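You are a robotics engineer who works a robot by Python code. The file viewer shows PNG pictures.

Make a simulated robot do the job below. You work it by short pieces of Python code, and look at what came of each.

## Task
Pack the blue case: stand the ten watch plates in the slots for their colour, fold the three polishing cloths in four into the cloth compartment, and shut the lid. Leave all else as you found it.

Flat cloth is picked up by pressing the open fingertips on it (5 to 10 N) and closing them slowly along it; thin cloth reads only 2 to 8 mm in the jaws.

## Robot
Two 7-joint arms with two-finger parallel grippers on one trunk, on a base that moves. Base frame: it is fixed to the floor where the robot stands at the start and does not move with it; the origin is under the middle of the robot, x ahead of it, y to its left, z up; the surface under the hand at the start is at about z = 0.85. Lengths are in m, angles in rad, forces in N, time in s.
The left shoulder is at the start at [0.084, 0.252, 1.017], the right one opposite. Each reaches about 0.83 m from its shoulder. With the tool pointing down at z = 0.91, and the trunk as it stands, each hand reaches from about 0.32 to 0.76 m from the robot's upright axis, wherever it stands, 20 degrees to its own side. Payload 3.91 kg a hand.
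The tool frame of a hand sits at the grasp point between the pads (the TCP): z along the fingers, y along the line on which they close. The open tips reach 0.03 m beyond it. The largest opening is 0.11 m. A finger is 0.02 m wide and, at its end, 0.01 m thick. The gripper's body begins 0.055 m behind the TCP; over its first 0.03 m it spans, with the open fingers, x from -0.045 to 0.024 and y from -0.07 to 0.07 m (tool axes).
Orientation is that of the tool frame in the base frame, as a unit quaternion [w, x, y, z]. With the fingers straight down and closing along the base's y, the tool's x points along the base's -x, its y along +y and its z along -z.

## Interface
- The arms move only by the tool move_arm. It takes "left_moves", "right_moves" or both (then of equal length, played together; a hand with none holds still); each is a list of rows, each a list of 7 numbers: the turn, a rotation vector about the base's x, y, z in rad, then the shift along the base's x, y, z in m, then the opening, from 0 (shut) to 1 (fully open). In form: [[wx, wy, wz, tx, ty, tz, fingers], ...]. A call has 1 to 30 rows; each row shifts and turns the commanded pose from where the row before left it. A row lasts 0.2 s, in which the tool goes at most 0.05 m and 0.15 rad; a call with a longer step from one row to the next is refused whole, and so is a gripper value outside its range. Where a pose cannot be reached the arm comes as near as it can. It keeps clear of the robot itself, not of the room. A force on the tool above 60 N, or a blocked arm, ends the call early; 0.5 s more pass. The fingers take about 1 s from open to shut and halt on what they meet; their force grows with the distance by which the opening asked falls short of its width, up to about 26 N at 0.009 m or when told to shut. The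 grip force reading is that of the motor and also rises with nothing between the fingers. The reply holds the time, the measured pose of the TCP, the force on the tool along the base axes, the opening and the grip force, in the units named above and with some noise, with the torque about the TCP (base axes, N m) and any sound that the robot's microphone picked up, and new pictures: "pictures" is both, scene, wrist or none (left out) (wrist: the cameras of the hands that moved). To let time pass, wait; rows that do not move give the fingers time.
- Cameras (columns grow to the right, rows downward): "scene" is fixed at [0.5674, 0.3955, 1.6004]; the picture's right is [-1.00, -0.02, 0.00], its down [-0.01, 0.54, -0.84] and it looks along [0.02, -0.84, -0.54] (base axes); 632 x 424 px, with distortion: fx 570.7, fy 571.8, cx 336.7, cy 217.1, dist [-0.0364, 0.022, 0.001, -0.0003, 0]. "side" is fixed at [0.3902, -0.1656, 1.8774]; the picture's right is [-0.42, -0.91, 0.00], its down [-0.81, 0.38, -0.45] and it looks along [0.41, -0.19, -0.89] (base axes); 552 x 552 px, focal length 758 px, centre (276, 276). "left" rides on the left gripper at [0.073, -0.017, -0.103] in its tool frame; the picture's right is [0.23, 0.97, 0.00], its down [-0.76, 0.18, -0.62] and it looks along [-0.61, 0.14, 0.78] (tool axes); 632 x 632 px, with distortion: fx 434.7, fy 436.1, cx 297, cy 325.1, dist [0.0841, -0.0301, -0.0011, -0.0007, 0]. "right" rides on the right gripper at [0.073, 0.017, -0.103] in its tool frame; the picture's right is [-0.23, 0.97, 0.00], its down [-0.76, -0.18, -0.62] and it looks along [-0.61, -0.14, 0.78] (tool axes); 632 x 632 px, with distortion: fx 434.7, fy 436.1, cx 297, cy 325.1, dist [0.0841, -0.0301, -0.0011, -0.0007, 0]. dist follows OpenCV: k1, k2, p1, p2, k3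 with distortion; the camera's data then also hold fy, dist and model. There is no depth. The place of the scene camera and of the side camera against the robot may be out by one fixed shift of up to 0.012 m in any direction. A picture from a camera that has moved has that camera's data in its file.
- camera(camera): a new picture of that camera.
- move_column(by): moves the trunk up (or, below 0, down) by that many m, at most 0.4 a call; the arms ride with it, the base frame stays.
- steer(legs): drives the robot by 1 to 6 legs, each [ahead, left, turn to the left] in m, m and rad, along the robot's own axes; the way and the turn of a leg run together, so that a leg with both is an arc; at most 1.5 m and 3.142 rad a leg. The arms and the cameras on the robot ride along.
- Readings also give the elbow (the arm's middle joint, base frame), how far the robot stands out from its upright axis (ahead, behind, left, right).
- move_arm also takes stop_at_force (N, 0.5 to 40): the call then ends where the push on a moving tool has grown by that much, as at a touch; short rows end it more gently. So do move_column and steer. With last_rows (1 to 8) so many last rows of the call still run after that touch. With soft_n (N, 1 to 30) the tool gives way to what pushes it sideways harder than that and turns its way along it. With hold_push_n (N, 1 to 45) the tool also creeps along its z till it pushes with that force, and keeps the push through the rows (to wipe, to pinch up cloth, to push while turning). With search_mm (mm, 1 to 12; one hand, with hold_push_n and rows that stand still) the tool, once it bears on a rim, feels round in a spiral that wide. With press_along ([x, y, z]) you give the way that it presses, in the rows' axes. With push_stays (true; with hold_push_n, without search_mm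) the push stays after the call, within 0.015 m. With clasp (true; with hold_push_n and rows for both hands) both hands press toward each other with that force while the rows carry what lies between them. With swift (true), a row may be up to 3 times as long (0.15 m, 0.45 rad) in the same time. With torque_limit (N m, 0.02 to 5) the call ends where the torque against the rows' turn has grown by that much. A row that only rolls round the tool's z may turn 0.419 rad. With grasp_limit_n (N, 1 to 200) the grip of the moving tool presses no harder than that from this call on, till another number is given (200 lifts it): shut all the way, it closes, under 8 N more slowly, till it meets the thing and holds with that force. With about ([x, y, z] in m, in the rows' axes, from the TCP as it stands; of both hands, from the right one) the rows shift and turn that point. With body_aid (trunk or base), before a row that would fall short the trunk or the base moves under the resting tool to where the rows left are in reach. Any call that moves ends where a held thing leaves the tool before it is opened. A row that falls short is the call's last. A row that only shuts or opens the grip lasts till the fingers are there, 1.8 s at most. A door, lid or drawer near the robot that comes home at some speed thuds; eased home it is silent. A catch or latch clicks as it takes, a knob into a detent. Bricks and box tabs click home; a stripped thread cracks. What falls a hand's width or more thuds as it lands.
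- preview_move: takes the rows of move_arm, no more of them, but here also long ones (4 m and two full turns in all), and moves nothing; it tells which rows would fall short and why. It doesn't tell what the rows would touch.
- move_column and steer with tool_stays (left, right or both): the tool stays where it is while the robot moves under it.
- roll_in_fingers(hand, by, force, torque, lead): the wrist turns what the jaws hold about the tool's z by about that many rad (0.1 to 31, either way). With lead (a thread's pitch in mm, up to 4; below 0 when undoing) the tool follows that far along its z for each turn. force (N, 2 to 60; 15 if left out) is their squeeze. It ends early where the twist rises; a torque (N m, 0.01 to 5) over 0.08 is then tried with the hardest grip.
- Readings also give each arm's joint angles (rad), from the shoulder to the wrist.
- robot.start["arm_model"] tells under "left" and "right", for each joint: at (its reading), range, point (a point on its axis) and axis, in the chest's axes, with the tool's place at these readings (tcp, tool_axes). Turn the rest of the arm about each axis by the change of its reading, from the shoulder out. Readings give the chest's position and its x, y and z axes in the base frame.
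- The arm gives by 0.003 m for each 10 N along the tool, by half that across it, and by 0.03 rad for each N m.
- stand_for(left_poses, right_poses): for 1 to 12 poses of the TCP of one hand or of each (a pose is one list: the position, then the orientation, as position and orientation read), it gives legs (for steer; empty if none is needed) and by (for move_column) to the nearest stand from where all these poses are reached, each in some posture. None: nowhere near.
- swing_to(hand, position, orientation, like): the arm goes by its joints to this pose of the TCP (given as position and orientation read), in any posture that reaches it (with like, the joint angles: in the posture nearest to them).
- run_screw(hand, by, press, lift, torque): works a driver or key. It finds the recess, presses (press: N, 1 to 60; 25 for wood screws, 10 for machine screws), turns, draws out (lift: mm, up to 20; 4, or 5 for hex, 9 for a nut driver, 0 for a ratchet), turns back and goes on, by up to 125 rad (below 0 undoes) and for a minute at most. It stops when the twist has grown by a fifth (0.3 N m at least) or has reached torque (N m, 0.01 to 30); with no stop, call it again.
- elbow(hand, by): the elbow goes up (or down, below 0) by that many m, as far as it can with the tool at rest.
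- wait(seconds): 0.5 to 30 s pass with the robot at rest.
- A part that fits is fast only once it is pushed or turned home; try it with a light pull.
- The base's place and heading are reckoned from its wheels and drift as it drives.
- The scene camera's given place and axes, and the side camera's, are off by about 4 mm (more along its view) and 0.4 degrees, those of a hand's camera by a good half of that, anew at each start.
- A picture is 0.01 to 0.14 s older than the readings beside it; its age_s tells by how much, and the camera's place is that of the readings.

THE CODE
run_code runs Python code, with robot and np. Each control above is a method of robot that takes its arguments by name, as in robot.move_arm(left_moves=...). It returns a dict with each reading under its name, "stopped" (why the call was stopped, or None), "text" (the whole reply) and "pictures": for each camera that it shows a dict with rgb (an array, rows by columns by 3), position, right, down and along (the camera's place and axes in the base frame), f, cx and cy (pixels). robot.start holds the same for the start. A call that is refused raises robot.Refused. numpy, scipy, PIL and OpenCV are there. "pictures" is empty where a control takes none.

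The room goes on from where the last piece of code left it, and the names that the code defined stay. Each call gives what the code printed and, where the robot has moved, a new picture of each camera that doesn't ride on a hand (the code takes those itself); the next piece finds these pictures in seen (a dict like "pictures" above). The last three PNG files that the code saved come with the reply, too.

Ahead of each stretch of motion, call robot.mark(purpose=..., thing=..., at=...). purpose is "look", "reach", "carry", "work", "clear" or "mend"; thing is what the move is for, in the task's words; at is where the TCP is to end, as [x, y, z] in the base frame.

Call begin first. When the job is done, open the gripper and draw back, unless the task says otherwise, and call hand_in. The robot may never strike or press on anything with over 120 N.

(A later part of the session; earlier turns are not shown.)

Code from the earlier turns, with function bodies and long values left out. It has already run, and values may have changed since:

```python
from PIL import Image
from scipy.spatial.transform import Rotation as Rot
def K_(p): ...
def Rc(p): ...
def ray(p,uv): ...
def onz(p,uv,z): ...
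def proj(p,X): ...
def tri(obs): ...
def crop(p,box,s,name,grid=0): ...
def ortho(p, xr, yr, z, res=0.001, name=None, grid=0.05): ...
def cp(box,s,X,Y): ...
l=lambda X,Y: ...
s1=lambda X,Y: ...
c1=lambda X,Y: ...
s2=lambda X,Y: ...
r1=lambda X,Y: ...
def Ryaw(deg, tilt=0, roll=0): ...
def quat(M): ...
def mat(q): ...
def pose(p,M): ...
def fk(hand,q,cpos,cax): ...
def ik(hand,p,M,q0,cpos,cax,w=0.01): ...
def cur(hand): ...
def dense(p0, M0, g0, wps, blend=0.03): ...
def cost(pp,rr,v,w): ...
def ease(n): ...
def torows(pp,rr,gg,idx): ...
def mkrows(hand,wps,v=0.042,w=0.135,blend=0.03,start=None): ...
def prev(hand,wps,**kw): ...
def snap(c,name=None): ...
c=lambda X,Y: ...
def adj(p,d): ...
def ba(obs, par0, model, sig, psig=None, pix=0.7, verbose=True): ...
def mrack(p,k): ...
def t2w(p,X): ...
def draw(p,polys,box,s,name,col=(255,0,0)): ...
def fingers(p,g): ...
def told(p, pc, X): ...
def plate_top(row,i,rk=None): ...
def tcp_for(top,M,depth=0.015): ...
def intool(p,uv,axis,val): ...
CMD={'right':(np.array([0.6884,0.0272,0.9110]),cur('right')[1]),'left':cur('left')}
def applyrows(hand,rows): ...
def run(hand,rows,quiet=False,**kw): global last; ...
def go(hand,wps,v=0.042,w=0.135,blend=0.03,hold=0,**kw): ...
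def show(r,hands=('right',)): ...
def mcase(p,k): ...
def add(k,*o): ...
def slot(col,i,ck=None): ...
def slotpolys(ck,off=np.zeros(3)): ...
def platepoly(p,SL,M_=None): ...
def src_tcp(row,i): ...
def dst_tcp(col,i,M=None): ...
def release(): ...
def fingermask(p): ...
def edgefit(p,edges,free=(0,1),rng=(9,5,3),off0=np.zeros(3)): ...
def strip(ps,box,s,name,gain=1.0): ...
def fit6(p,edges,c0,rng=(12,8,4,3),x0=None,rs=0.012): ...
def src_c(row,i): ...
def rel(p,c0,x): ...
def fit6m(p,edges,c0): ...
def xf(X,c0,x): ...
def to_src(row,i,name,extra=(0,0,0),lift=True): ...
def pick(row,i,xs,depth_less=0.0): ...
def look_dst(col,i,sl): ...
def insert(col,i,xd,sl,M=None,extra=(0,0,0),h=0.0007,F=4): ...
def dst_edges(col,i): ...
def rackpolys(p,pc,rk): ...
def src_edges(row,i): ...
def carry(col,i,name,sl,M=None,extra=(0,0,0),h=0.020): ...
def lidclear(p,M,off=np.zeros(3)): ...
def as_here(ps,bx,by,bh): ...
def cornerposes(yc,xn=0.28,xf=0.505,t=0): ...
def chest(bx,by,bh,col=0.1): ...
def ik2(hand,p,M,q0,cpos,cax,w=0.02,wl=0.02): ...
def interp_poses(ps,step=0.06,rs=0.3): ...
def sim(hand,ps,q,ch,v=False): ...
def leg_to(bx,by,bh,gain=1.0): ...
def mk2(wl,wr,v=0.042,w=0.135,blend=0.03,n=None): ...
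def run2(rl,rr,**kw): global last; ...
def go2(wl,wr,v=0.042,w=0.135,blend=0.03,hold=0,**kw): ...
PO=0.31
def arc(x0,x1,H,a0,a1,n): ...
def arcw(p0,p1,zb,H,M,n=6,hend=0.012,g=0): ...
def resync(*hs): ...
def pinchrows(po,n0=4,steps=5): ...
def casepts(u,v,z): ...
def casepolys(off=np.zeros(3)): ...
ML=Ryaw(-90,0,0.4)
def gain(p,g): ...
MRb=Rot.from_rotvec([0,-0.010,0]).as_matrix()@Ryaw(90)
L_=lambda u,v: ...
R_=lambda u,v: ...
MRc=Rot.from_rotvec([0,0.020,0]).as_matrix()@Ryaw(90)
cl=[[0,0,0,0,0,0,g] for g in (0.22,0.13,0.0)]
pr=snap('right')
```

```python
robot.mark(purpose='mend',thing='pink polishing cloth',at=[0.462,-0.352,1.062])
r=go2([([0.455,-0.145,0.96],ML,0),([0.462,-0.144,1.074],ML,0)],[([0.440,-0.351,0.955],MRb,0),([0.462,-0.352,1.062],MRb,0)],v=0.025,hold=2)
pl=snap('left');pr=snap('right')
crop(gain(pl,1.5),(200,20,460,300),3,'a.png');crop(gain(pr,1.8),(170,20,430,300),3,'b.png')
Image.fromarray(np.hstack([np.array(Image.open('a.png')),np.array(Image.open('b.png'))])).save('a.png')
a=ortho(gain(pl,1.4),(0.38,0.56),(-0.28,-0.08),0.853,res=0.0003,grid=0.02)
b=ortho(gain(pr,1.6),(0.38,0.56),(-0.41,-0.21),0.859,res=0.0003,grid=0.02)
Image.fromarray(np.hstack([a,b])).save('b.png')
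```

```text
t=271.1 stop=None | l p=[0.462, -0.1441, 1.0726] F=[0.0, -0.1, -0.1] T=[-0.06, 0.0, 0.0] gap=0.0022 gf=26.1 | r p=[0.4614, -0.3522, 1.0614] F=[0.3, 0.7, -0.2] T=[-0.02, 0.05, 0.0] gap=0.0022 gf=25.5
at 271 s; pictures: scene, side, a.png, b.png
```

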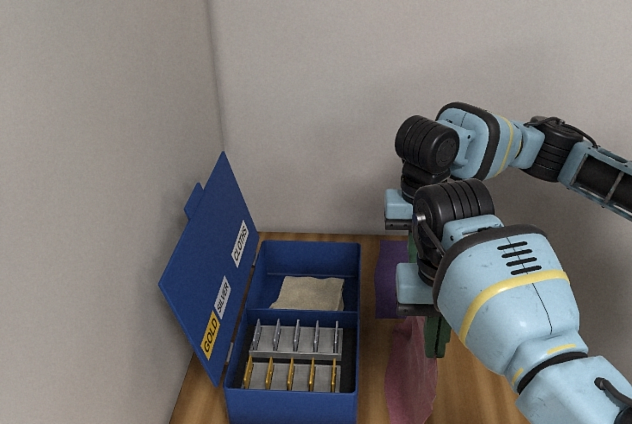

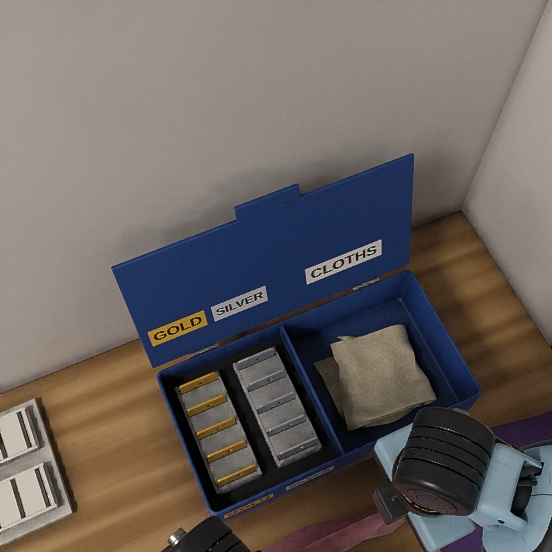

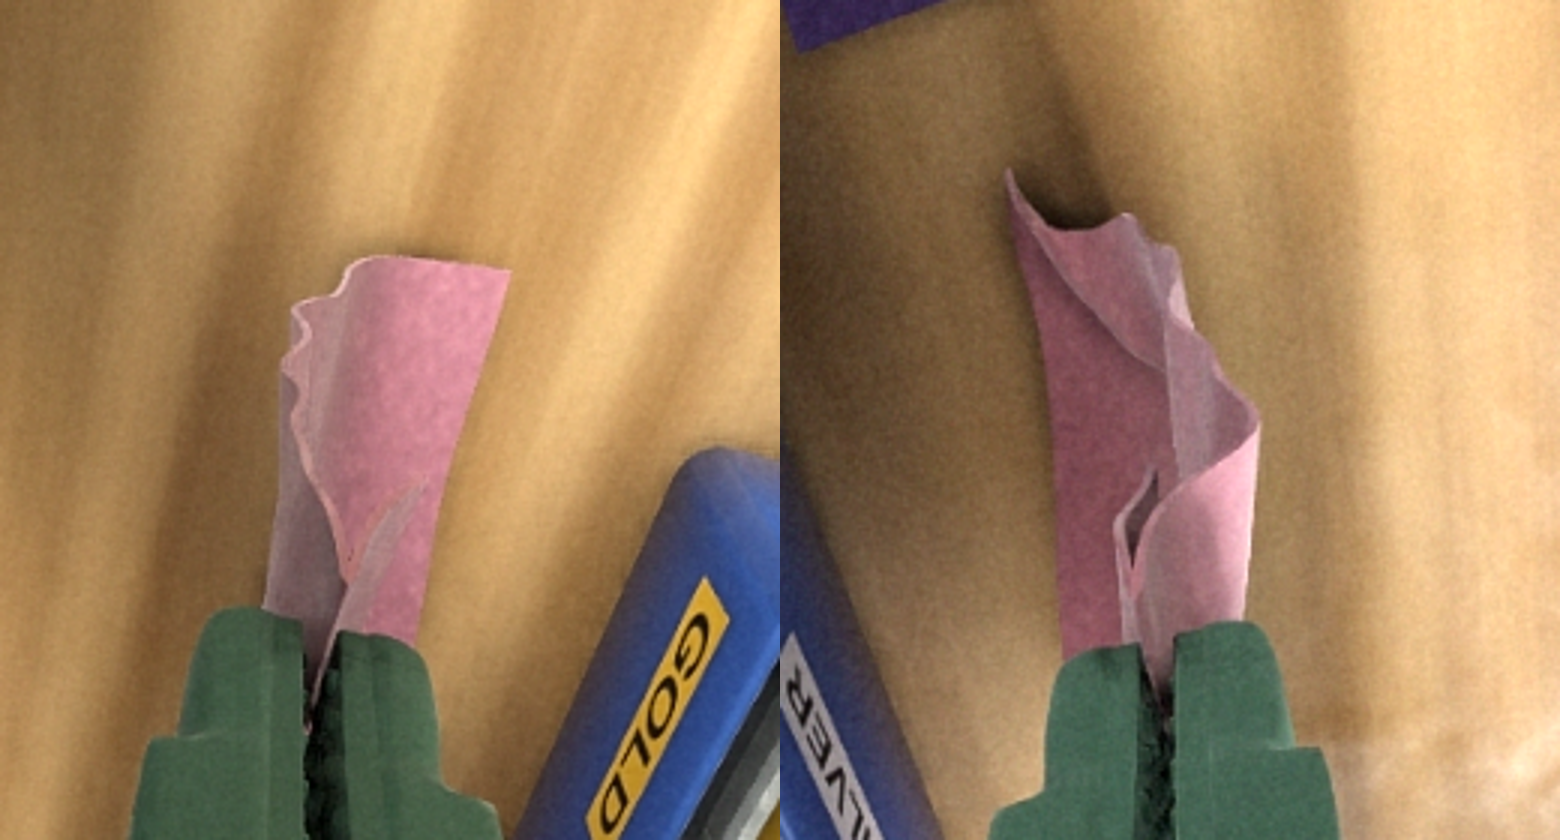

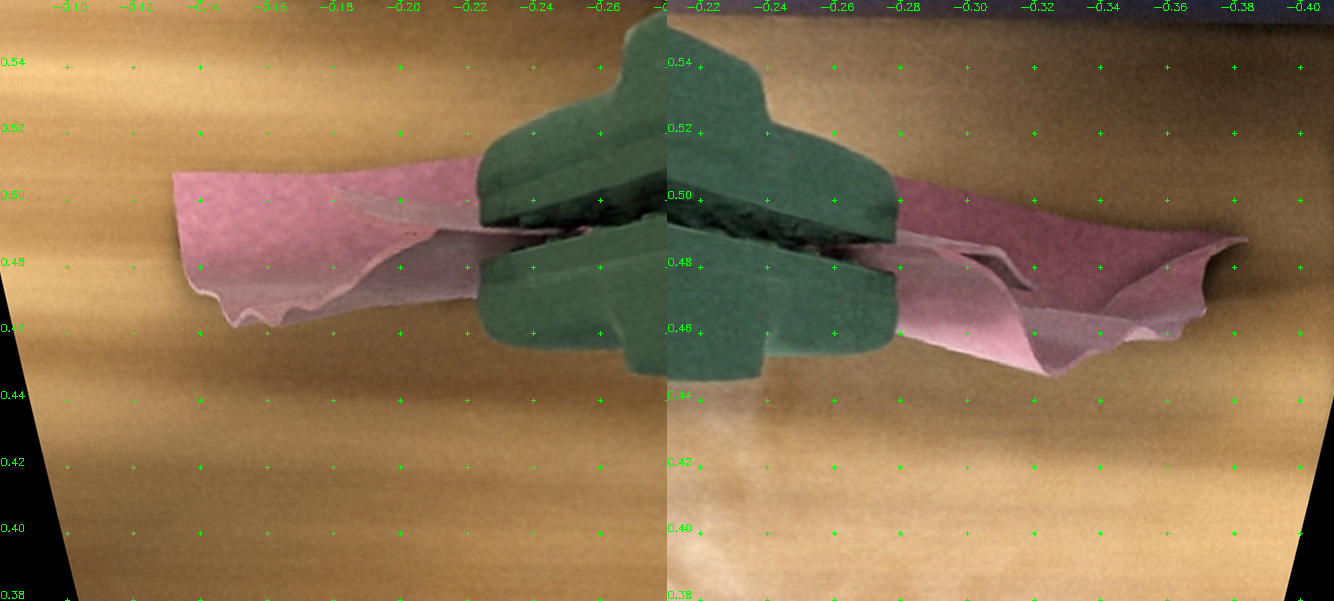

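```python
robot.mark(purpose='work',thing='pink polishing cloth, first fold',at=[0.352,-0.360,0.964])
r=go2([([0.435,-0.147,1.055],ML,0),([0.362,-0.152,0.972],ML,0)],[([0.432,-0.355,1.044],MRb,0),([0.352,-0.360,0.964],MRb,0)],v=0.02,hold=1)
print(r['right_elbow'])
pl=snap('left');pr=snap('right')
Image.fromarray(np.hstack([gain(pl,1.3)['rgb'][:400],gain(pr,1.5)['rgb'][:400]])).save('a.png')
a=ortho(gain(pl,1.4),(0.33,0.54),(-0.28,-0.08),0.853,res=0.0003,grid=0.02)
b=ortho(gain(pr,1.6),(0.33,0.54),(-0.41,-0.21),0.859,res=0.0003,grid=0.02)
Image.fromarray(np.hstack([a,b])).save('b.png')
```

```text
t=273.7 stop=None | l p=[0.3631, -0.1516, 0.9701] F=[0.1, -0.1, 0.1] T=[-0.03, 0.01, 0.01] gap=0.0022 gf=25.8 | r p=[0.352, -0.3604, 0.9637] F=[0.7, 0.3, -0.1] T=[0.01, 0.1, 0.01] gap=0.0022 gf=26.1
[0.146, -0.5881, 1.1169]
at 274 s; pictures: scene, side, a.png, b.png
```

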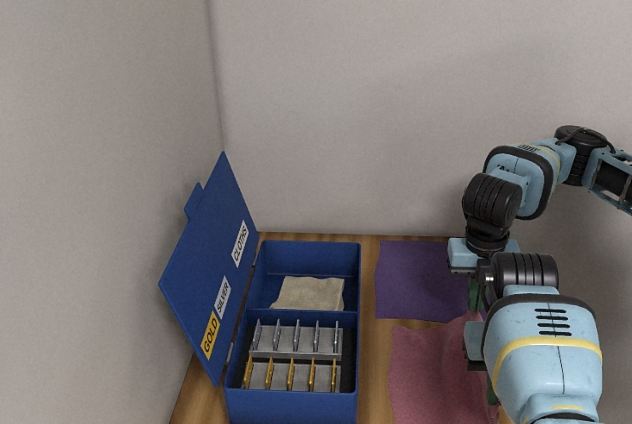

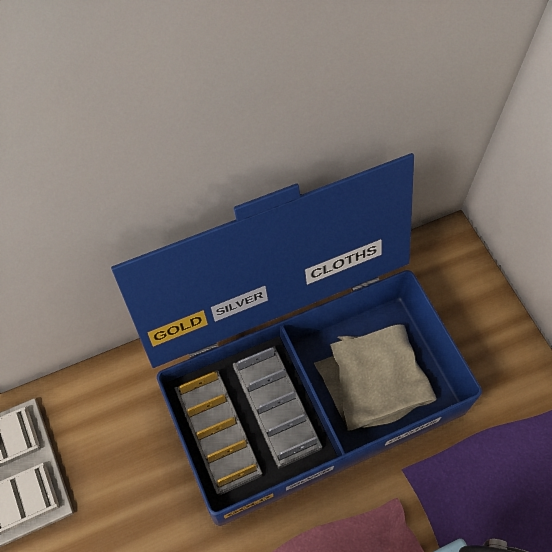

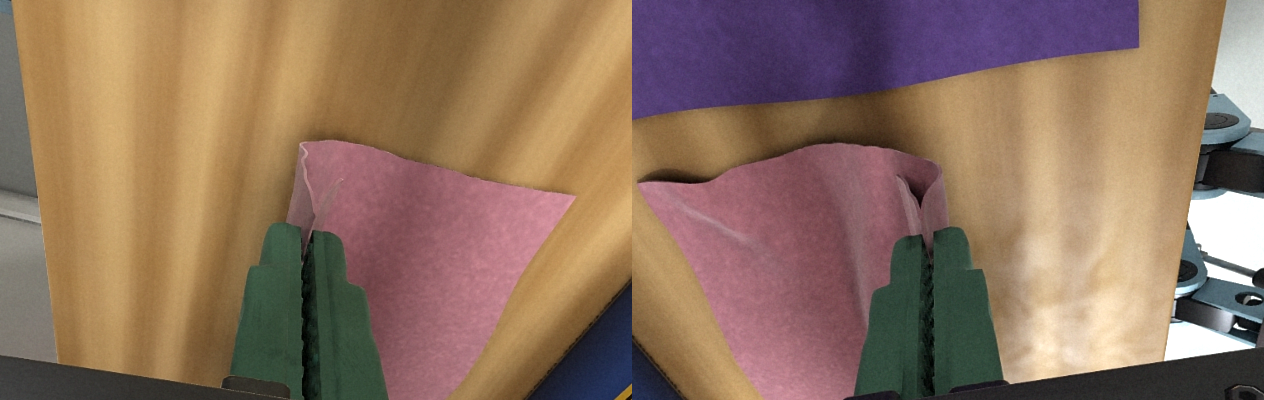

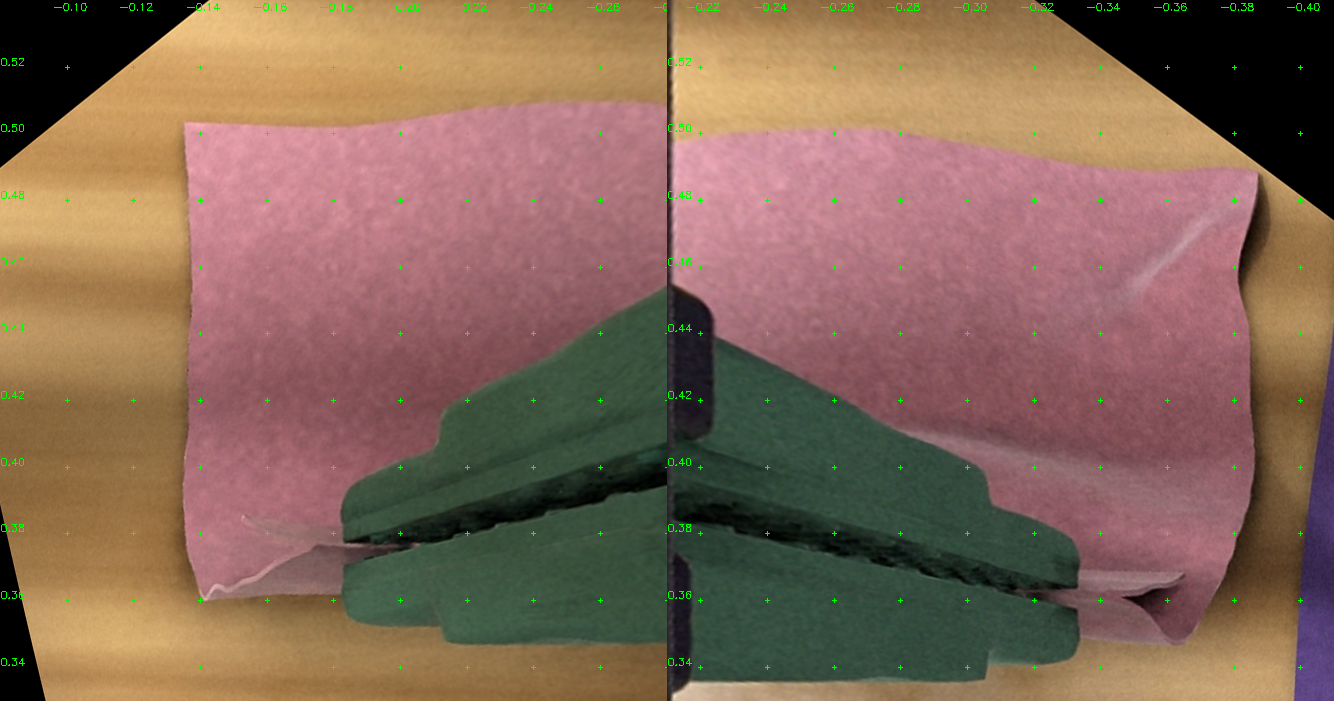

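```python
robot.mark(purpose='work',thing='pink polishing cloth, first fold',at=[0.438,-0.365,0.90])
r=go2([([0.41,-0.155,0.948],ML,0),([0.461,-0.157,0.908],ML,0),([0.462,-0.157,0.896],ML,0)],
      [([0.405,-0.363,0.950],MRb,0),([0.458,-0.365,0.925],MRb,0),([0.439,-0.365,0.901],MRb,0)],v=0.014,blend=0.006,hold=1)
pl=snap('left');pr=snap('right')
Image.fromarray(np.hstack([gain(pl,1.3)['rgb'][:400],gain(pr,1.5)['rgb'][:400]])).save('a.png')
a=ortho(gain(pl,1.4),(0.33,0.54),(-0.28,-0.08),0.853,res=0.0003,grid=0.02)
b=ortho(gain(pr,1.6),(0.33,0.54),(-0.41,-0.21),0.859,res=0.0003,grid=0.02)
Image.fromarray(np.hstack([a,b])).save('b.png')
```

```text
t=276.5 stop=None | l p=[0.4633, -0.1574, 0.8941] F=[0.1, -0.3, 0.1] T=[-0.03, 0.01, 0.01] gap=0.0022 gf=26.3 | r p=[0.439, -0.3654, 0.9002] F=[0.5, 0.6, -0.1] T=[0.0, 0.08, 0.01] gap=0.0022 gf=25.6
at 277 s; pictures: scene, side, a.png, b.png
```

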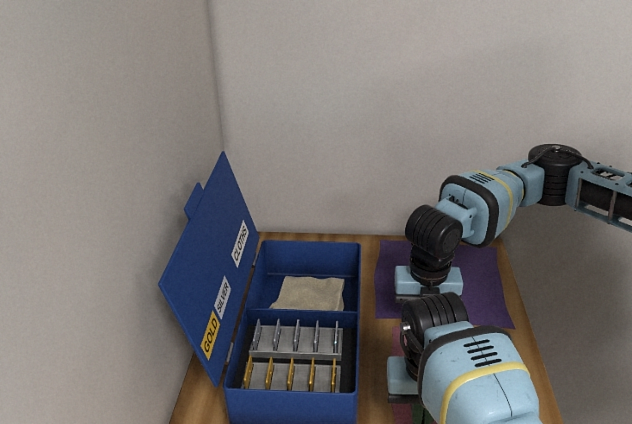

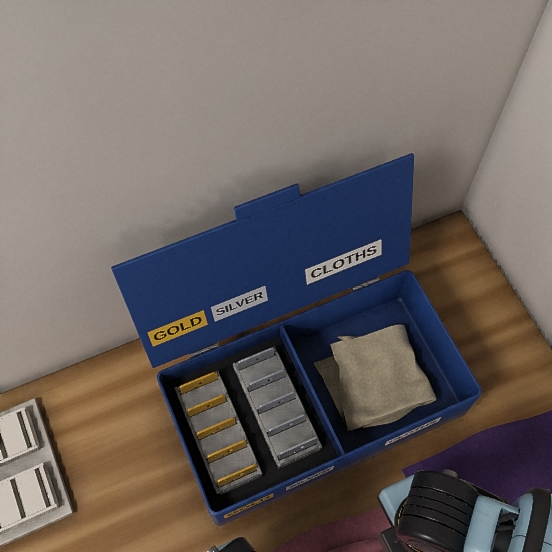

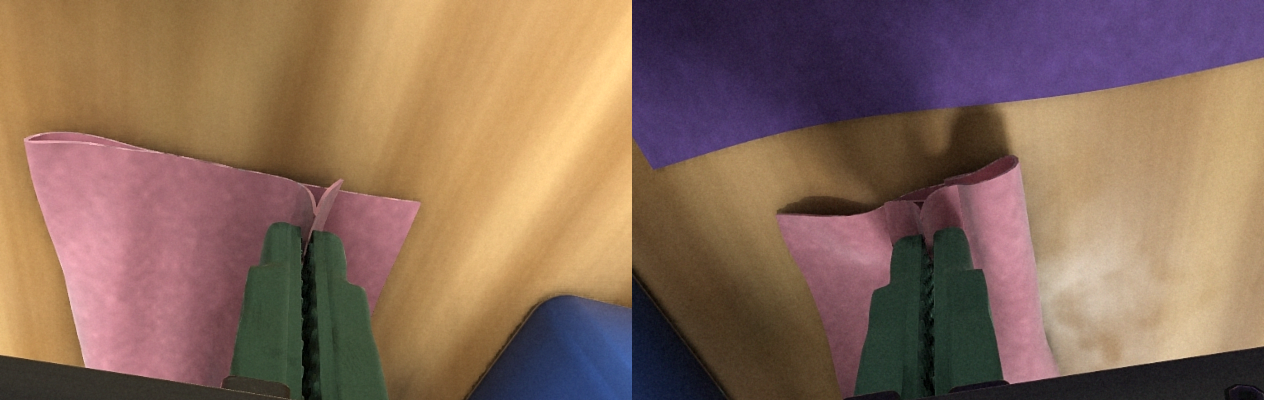

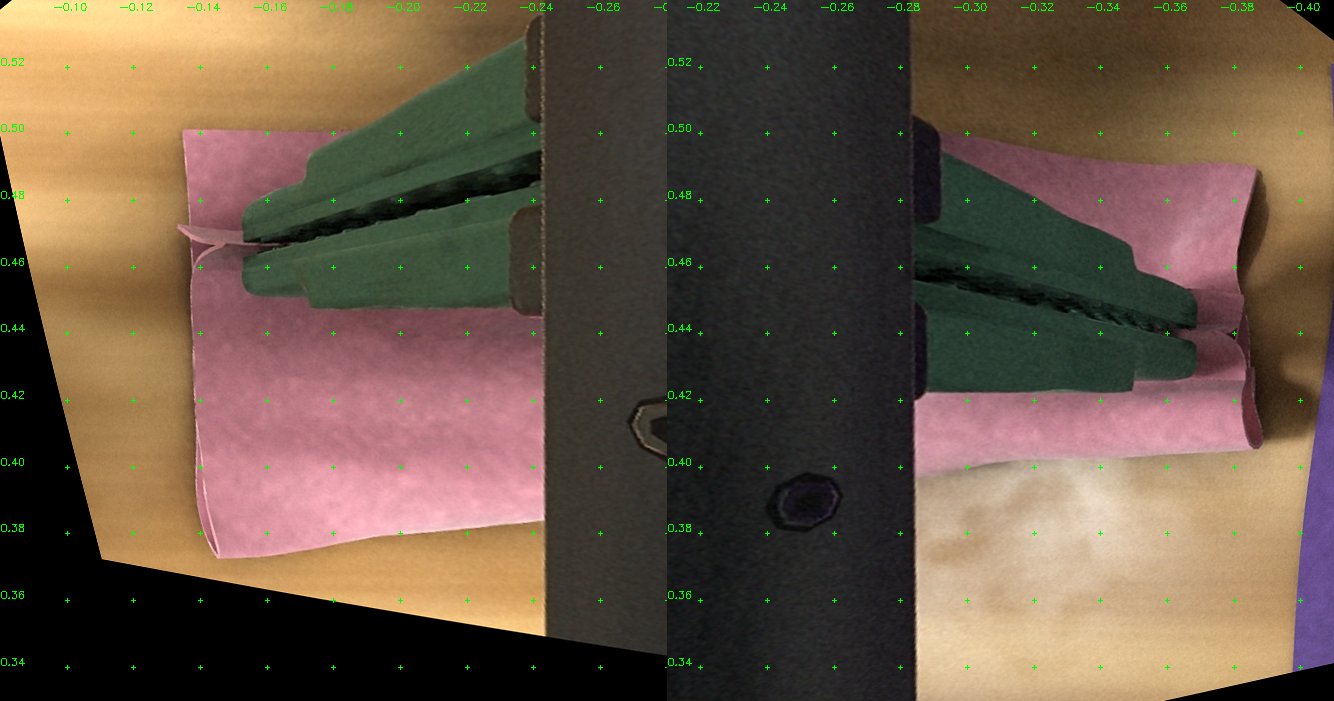

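```python
crop(gain(pr,1.8),(130,130,410,290),5,'a.png')
crop(gain(seen['scene'],1.6),(360,300,500,424),6,'b.png')
```

```text
at 277 s; pictures: a.png, b.png
```

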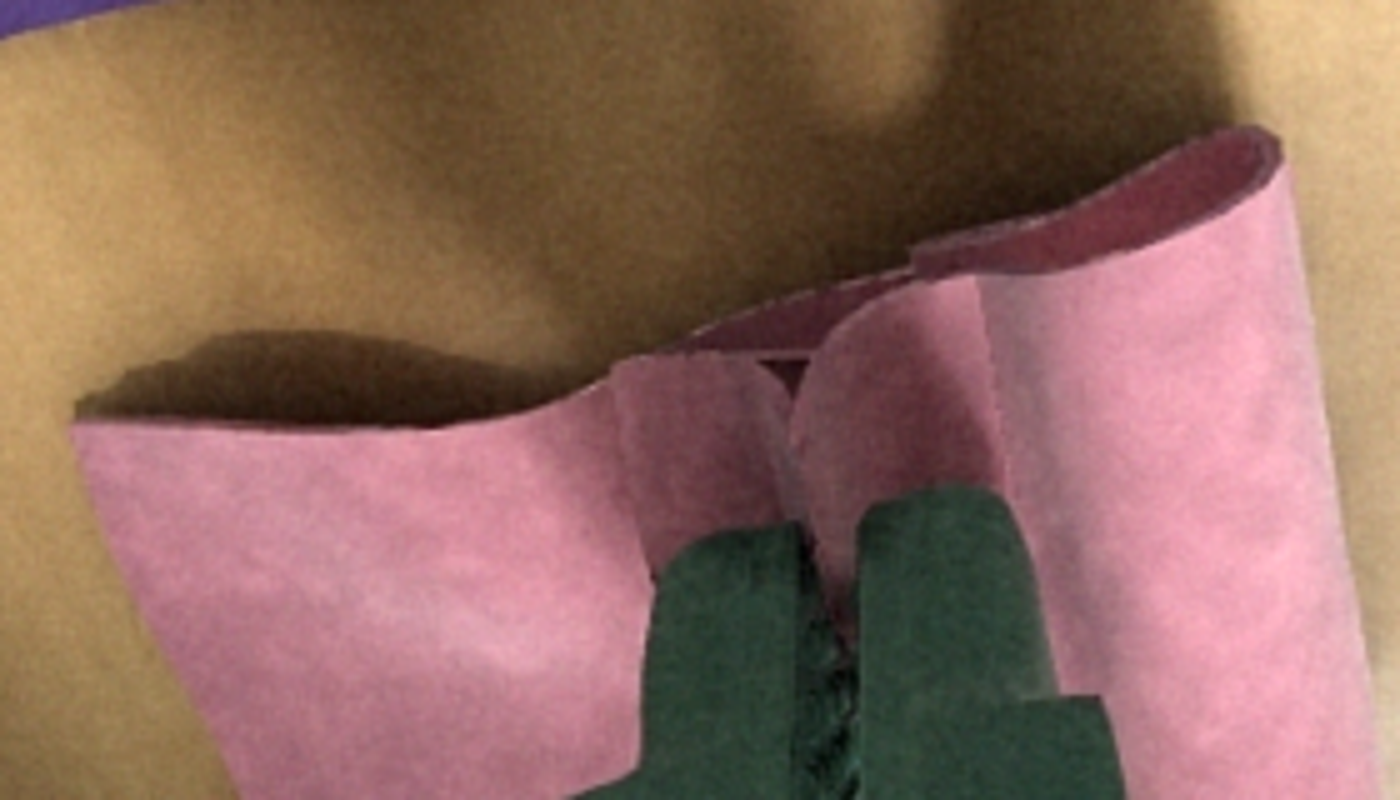

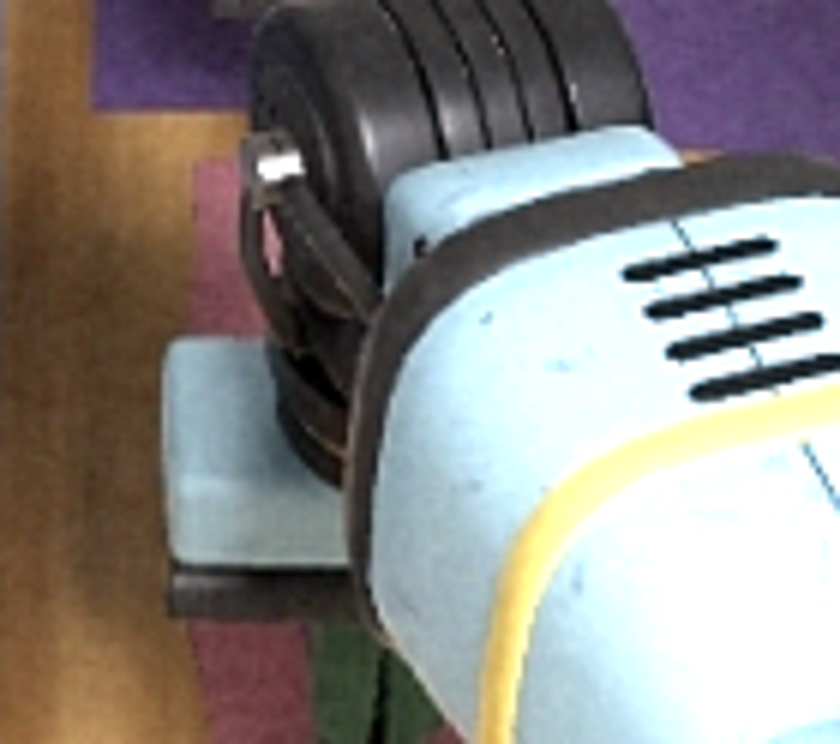

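```python
robot.mark(purpose='mend',thing='pink polishing cloth',at=[0.295,-0.365,0.90])
r=go2([([0.445,-0.157,0.95],ML,0),([0.398,-0.157,0.997],ML,0),([0.335,-0.157,0.936],ML,0),([0.292,-0.157,0.896],ML,0)],
      [([0.425,-0.365,0.955],MRb,0),([0.393,-0.365,1.003],MRb,0),([0.332,-0.365,0.942],MRb,0),([0.292,-0.365,0.901],MRb,0)],v=0.022,blend=0.025,hold=1)
print(r['right_elbow'])
pl=snap('left');pr=snap('right')
Image.fromarray(np.hstack([gain(pl,1.3)['rgb'][:400],gain(pr,1.5)['rgb'][:400]])).save('a.png')
ortho(gain(seen['scene'],1.5),(0.22,0.56),(-0.45,-0.1),0.853,res=0.0005,grid=0.02,name='b.png');
```

```text
t=279.5 stop=None | l p=[0.2926, -0.1576, 0.8941] F=[0.1, 0.2, -0.1] T=[-0.03, 0.01, 0.01] gap=0.0022 gf=25.8 | r p=[0.2919, -0.3653, 0.9008] F=[0.4, 0.2, -0.1] T=[-0.01, 0.05, 0.01] gap=0.0026 gf=26.3
[0.0991, -0.608, 1.0969]
at 280 s; pictures: scene, side, a.png, b.png
```

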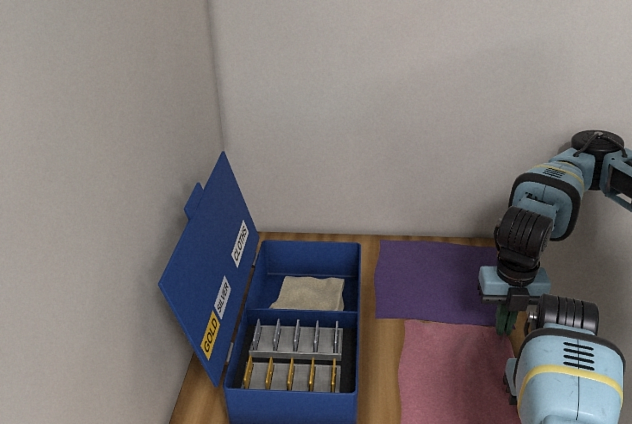

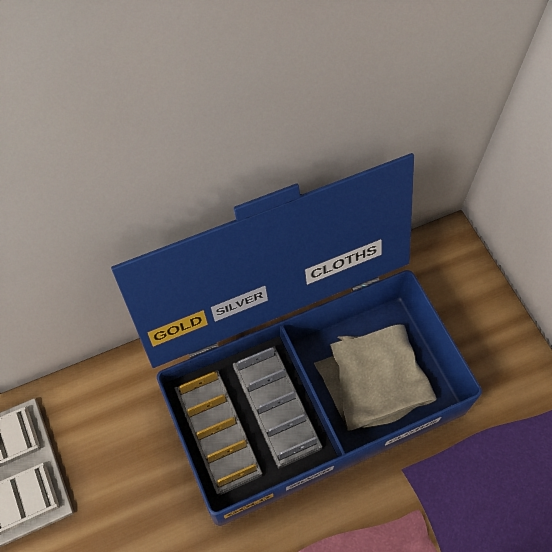

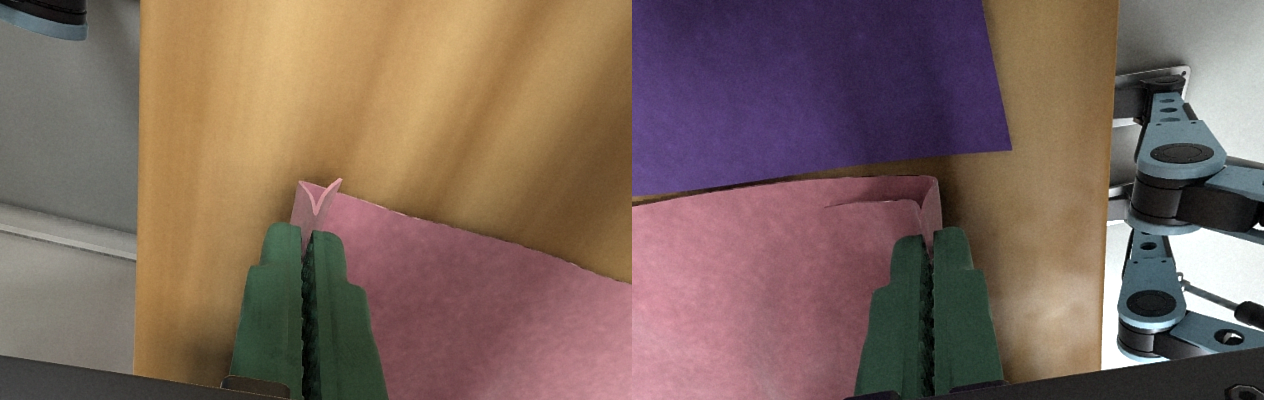

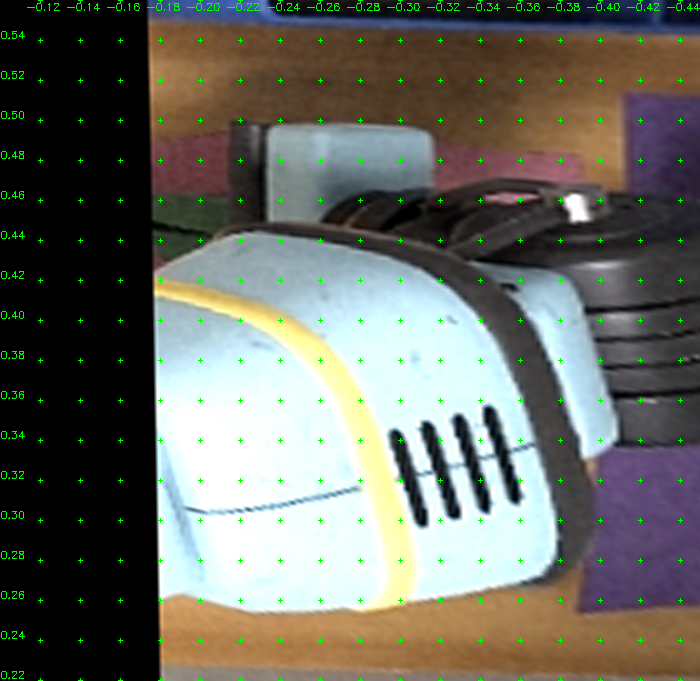

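```python
robot.mark(purpose='reach',thing='pink polishing cloth, centre line',at=[0.35,-0.365,0.96])
r=run2([[0,0,0,0,0,0,PO]],[[0,0,0,0,0,0,PO]])
r=go2([([0.293,-0.157,0.925],ML,PO),([0.352,-0.160,0.955],ML,PO)],[([0.293,-0.365,0.930],MRb,PO),([0.350,-0.368,0.961],MRb,PO)],v=0.025,hold=1)
pl=snap('left');pr=snap('right')
Image.fromarray(np.hstack([gain(pl,1.3)['rgb'][:400],gain(pr,1.5)['rgb'][:400]])).save('a.png')
a=ortho(gain(pl,1.4),(0.23,0.51),(-0.28,-0.10),0.853,res=0.00035,grid=0.02)
b=ortho(gain(pr,1.6),(0.23,0.51),(-0.43,-0.25),0.859,res=0.00035,grid=0.02)
Image.fromarray(np.hstack([a,b])).save('b.png')
```

```text
t=280.3 stop=None | l p=[0.2925, -0.1576, 0.8941] F=[0.2, 0.0, 0.0] T=[0.0, 0.02, 0.0] gap=0.0342 gf=0.1 | r p=[0.2919, -0.3654, 0.9008] F=[0.5, 0.3, -0.2] T=[-0.04, 0.08, 0.02] gap=0.0346 gf=0.1
t=281.8 stop=None | l p=[0.3533, -0.1598, 0.9537] F=[0.2, 0.2, 0.1] T=[-0.04, 0.03, 0.0] gap=0.0342 gf=0.1 | r p=[0.3494, -0.368, 0.9608] F=[0.3, -0.1, -0.1] T=[0.02, 0.04, 0.01] gap=0.0346 gf=0.1
at 282 s; pictures: scene, side, a.png, b.png
```

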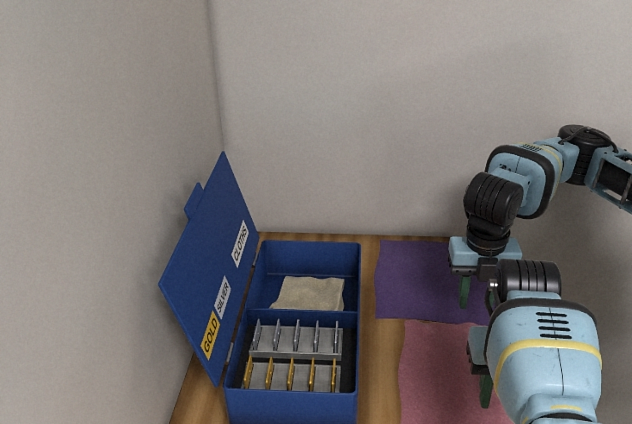

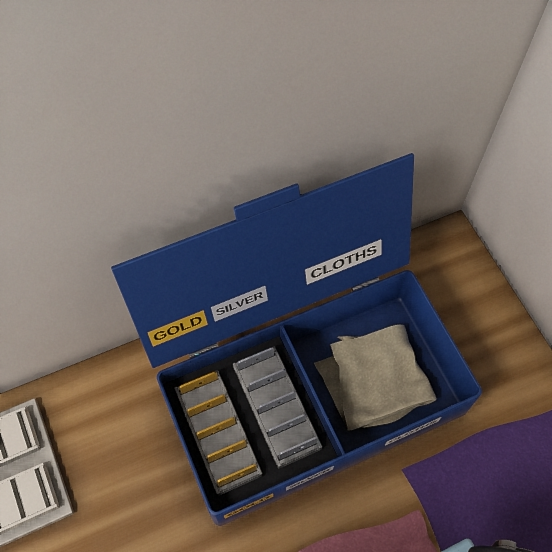

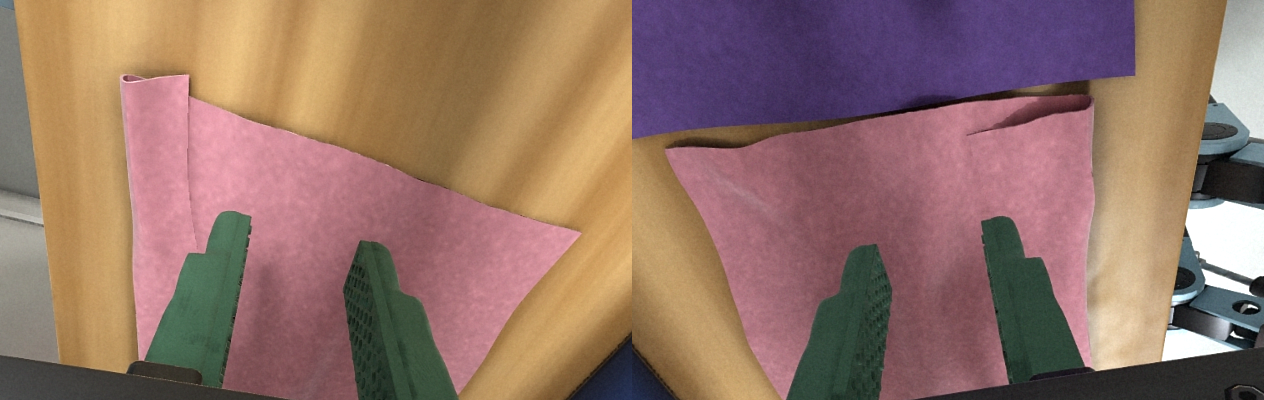

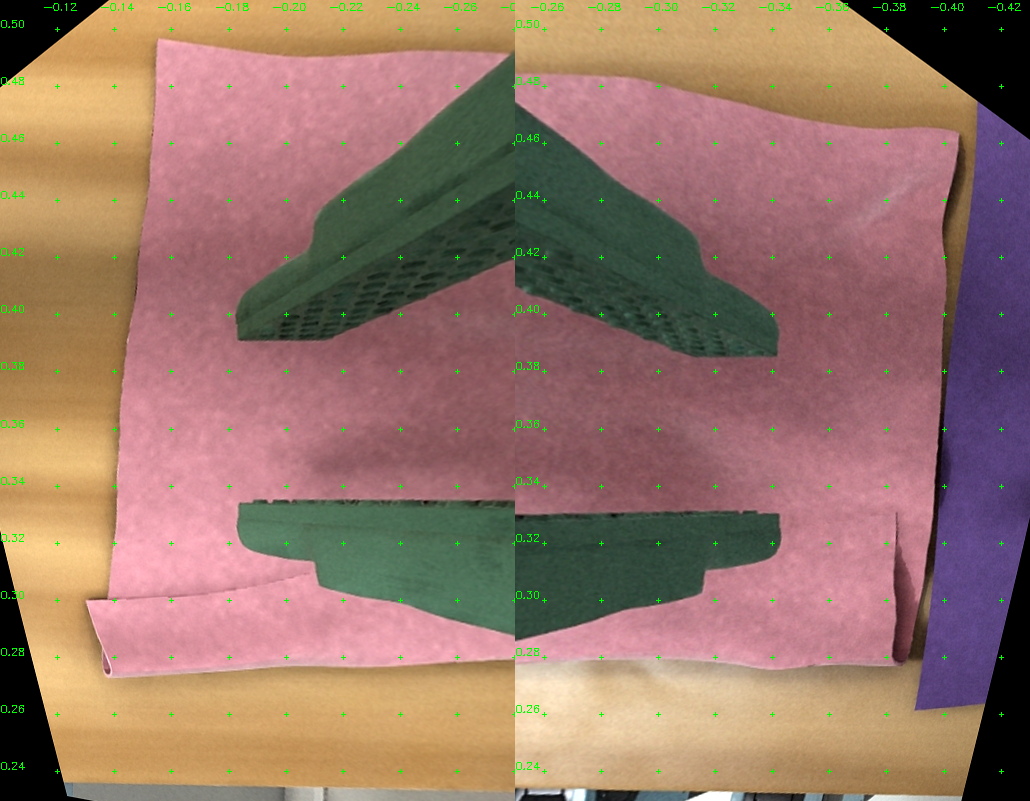

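```python
MRf=Rot.from_rotvec([0,0.004,0]).as_matrix()@Ryaw(90)
robot.mark(purpose='reach',thing='pink polishing cloth, centre line',at=[0.340,-0.375,0.887])
r=go2([([0.368,-0.164,0.915],ML,PO),([0.3685,-0.164,0.887],ML,PO)],[([0.354,-0.374,0.92],MRf,0.10),([0.3555,-0.375,0.892],MRf,0.08)],v=0.025,hold=1)
r=run2([[0,0,0,0,0,0,PO]]*4,[[0,0,0,0,0,0,0.08]]*4,hold_push_n=5)
pl=snap('left');pr=snap('right')
Image.fromarray(np.hstack([gain(pl,1.3)['rgb'][:400],gain(pr,1.5)['rgb'][:400]])).save('a.png')
b=ortho(gain(pr,1.6),(0.25,0.43),(-0.43,-0.28),0.859,res=0.00025,grid=0.02,name='b.png')
```

```text
t=283.2 stop=None | l p=[0.3688, -0.1647, 0.8855] F=[0.2, 0.2, 0.0] T=[-0.02, 0.02, 0.01] gap=0.0342 gf=0.0 | r p=[0.3547, -0.3755, 0.8917] F=[0.6, 0.2, 0.0] T=[-0.02, 0.08, 0.01] gap=0.0086 gf=0.1
t=284.3 stop=None | l p=[0.369, -0.1646, 0.8806] F=[0.3, 0.6, 5.4] T=[0.02, -0.03, 0.01] gap=0.0346 gf=0.1 | r p=[0.3547, -0.3755, 0.8865] F=[0.0, -0.2, 6.3] T=[-0.13, 0.03, 0.01] gap=0.0086 gf=0.1
at 284 s; pictures: scene, side, a.png, b.png
```

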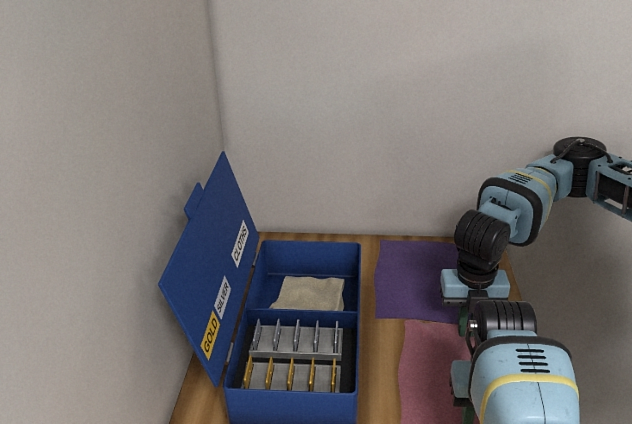

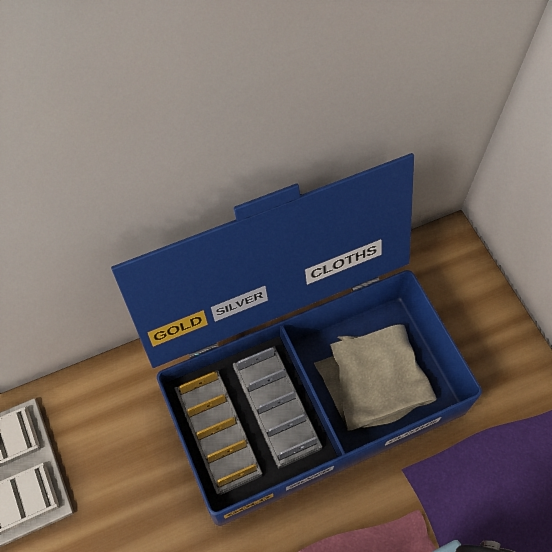

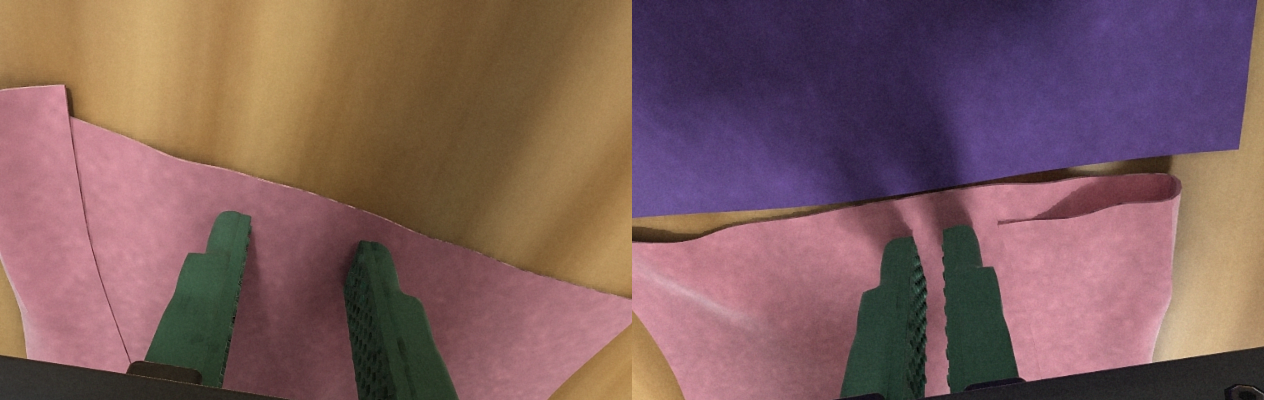

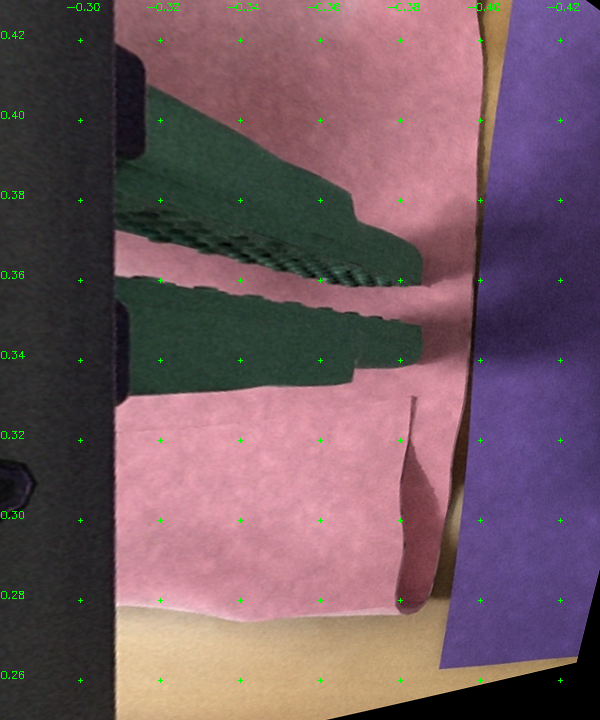

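```python
rr=[[0,0,0,-0.00277,0,0,0.08+0.05*(i+1)] for i in range(5)]+[[0,0,0,0,0,0,0.33]]*2
r=run2([[0,0,0,0,0,0,PO]]*len(rr),rr,hold_push_n=6)
pr=snap('right')
crop(gain(pr,1.8),(200,130,600,380),3,'a.png')
b=ortho(gain(pr,1.6),(0.25,0.43),(-0.43,-0.28),0.859,res=0.00025,grid=0.02,name='b.png')
```

```text
t=285.9 stop=None | l p=[0.369, -0.1646, 0.8806] F=[0.1, 0.4, 4.1] T=[-0.01, -0.01, 0.01] gap=0.0342 gf=0.0 | r p=[0.3416, -0.3748, 0.8867] F=[1.2, 0.3, 6.9] T=[-0.01, -0.1, 0.02] gap=0.0365 gf=0.3
at 286 s; pictures: scene, side, a.png, b.png
```

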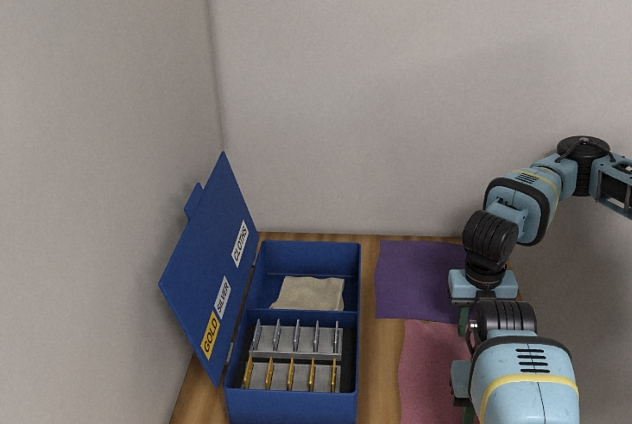

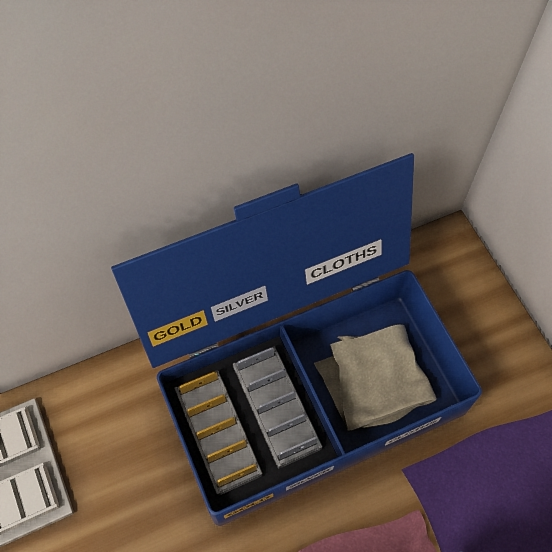

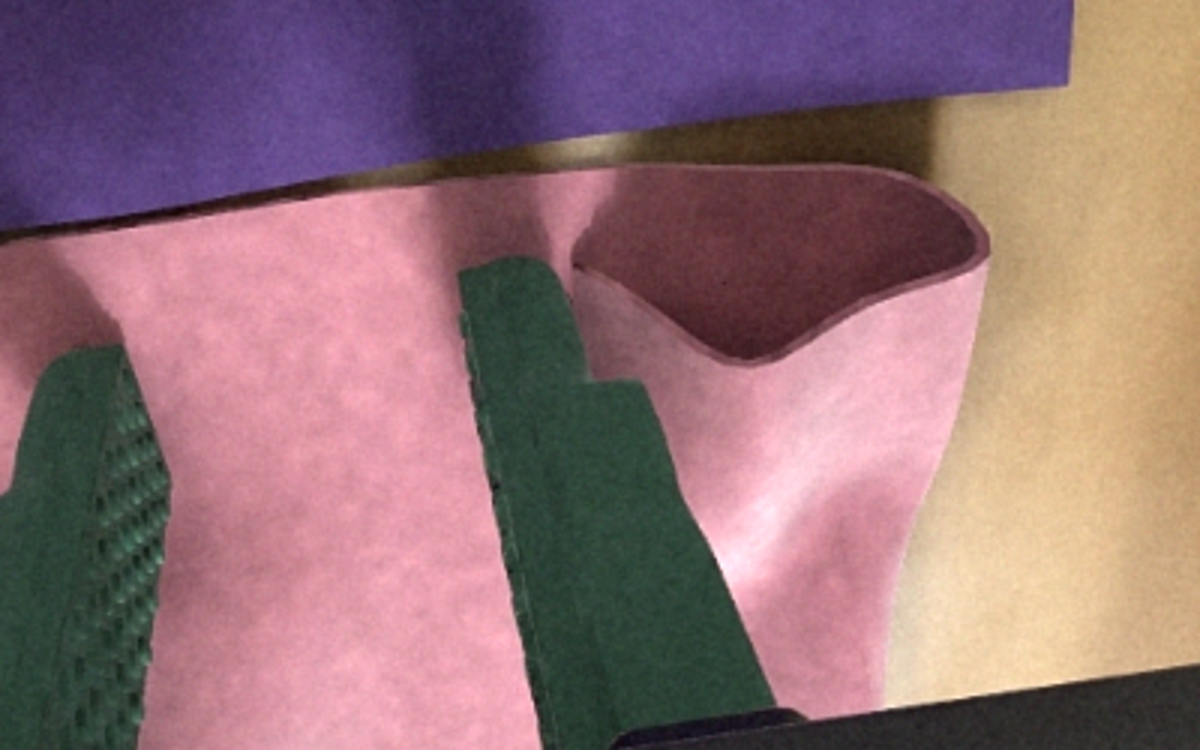

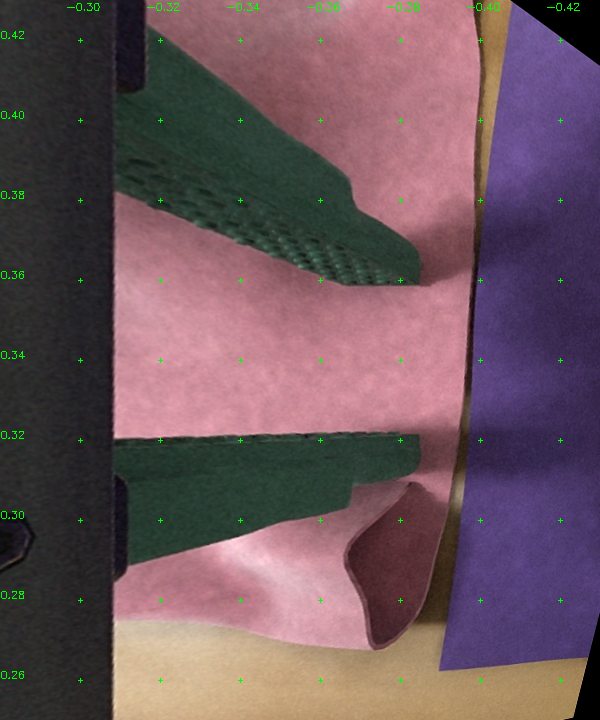

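```python
r=run2([[0,0,0,0,0,0,PO]]*3,[[0,-0.014,0,-0.0004,0,0,0.33]]+[[0,0,0,0,0,0,0.33]]*2,hold_push_n=7)
ty=r['right_wrist_torque'][1]-0.07+0.03*(r['right_contact_force'][0]-0.5)
print(ty/r['right_contact_force'][2], Rot.from_matrix(cur('right')[1]@Ryaw(90).T).as_rotvec())
if abs(ty/r['right_contact_force'][2])<0.012:
    robot.mark(purpose='work',thing='pink polishing cloth, first fold',at=[0.352,-0.375,0.99])
    cl=[[0,0,0,0,0,0,g] for g in (0.22,0.13,0.0)]
    r=run2(cl,[list(c_) for c_ in cl],hold_push_n=7)
    for h in('left','right'): CMD[h]=(cur(h)[0]-[0,0,0.002],CMD[h][1])
    pl=snap('left');pr=snap('right')
    Image.fromarray(np.hstack([gain(pl,1.3)['rgb'][:400],gain(pr,1.5)['rgb'][:400]])).save('a.png')
```

```text
t=286.7 stop=None | l p=[0.3689, -0.1646, 0.8806] F=[1.0, 1.0, 6.7] T=[0.03, -0.01, 0.01] gap=0.0346 gf=0.2 | r p=[0.3409, -0.3747, 0.8866] F=[0.8, -0.5, 8.1] T=[-0.09, 0.12, 0.01] gap=0.0365 gf=0.0
0.00728395061728395 [-0.0014 -0.0099  0.0028]
t=293.5 stop=None | l p=[0.3681, -0.1643, 0.8809] F=[-1.1, 0.7, 6.3] T=[0.0, 0.04, 0.02] gap=0.0035 gf=3.4 | r p=[0.3402, -0.3747, 0.8865] F=[0.1, -0.3, 7.2] T=[-0.1, 0.14, 0.01] gap=0.0035 gf=3.0
at 294 s; pictures: scene, side, a.png
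```

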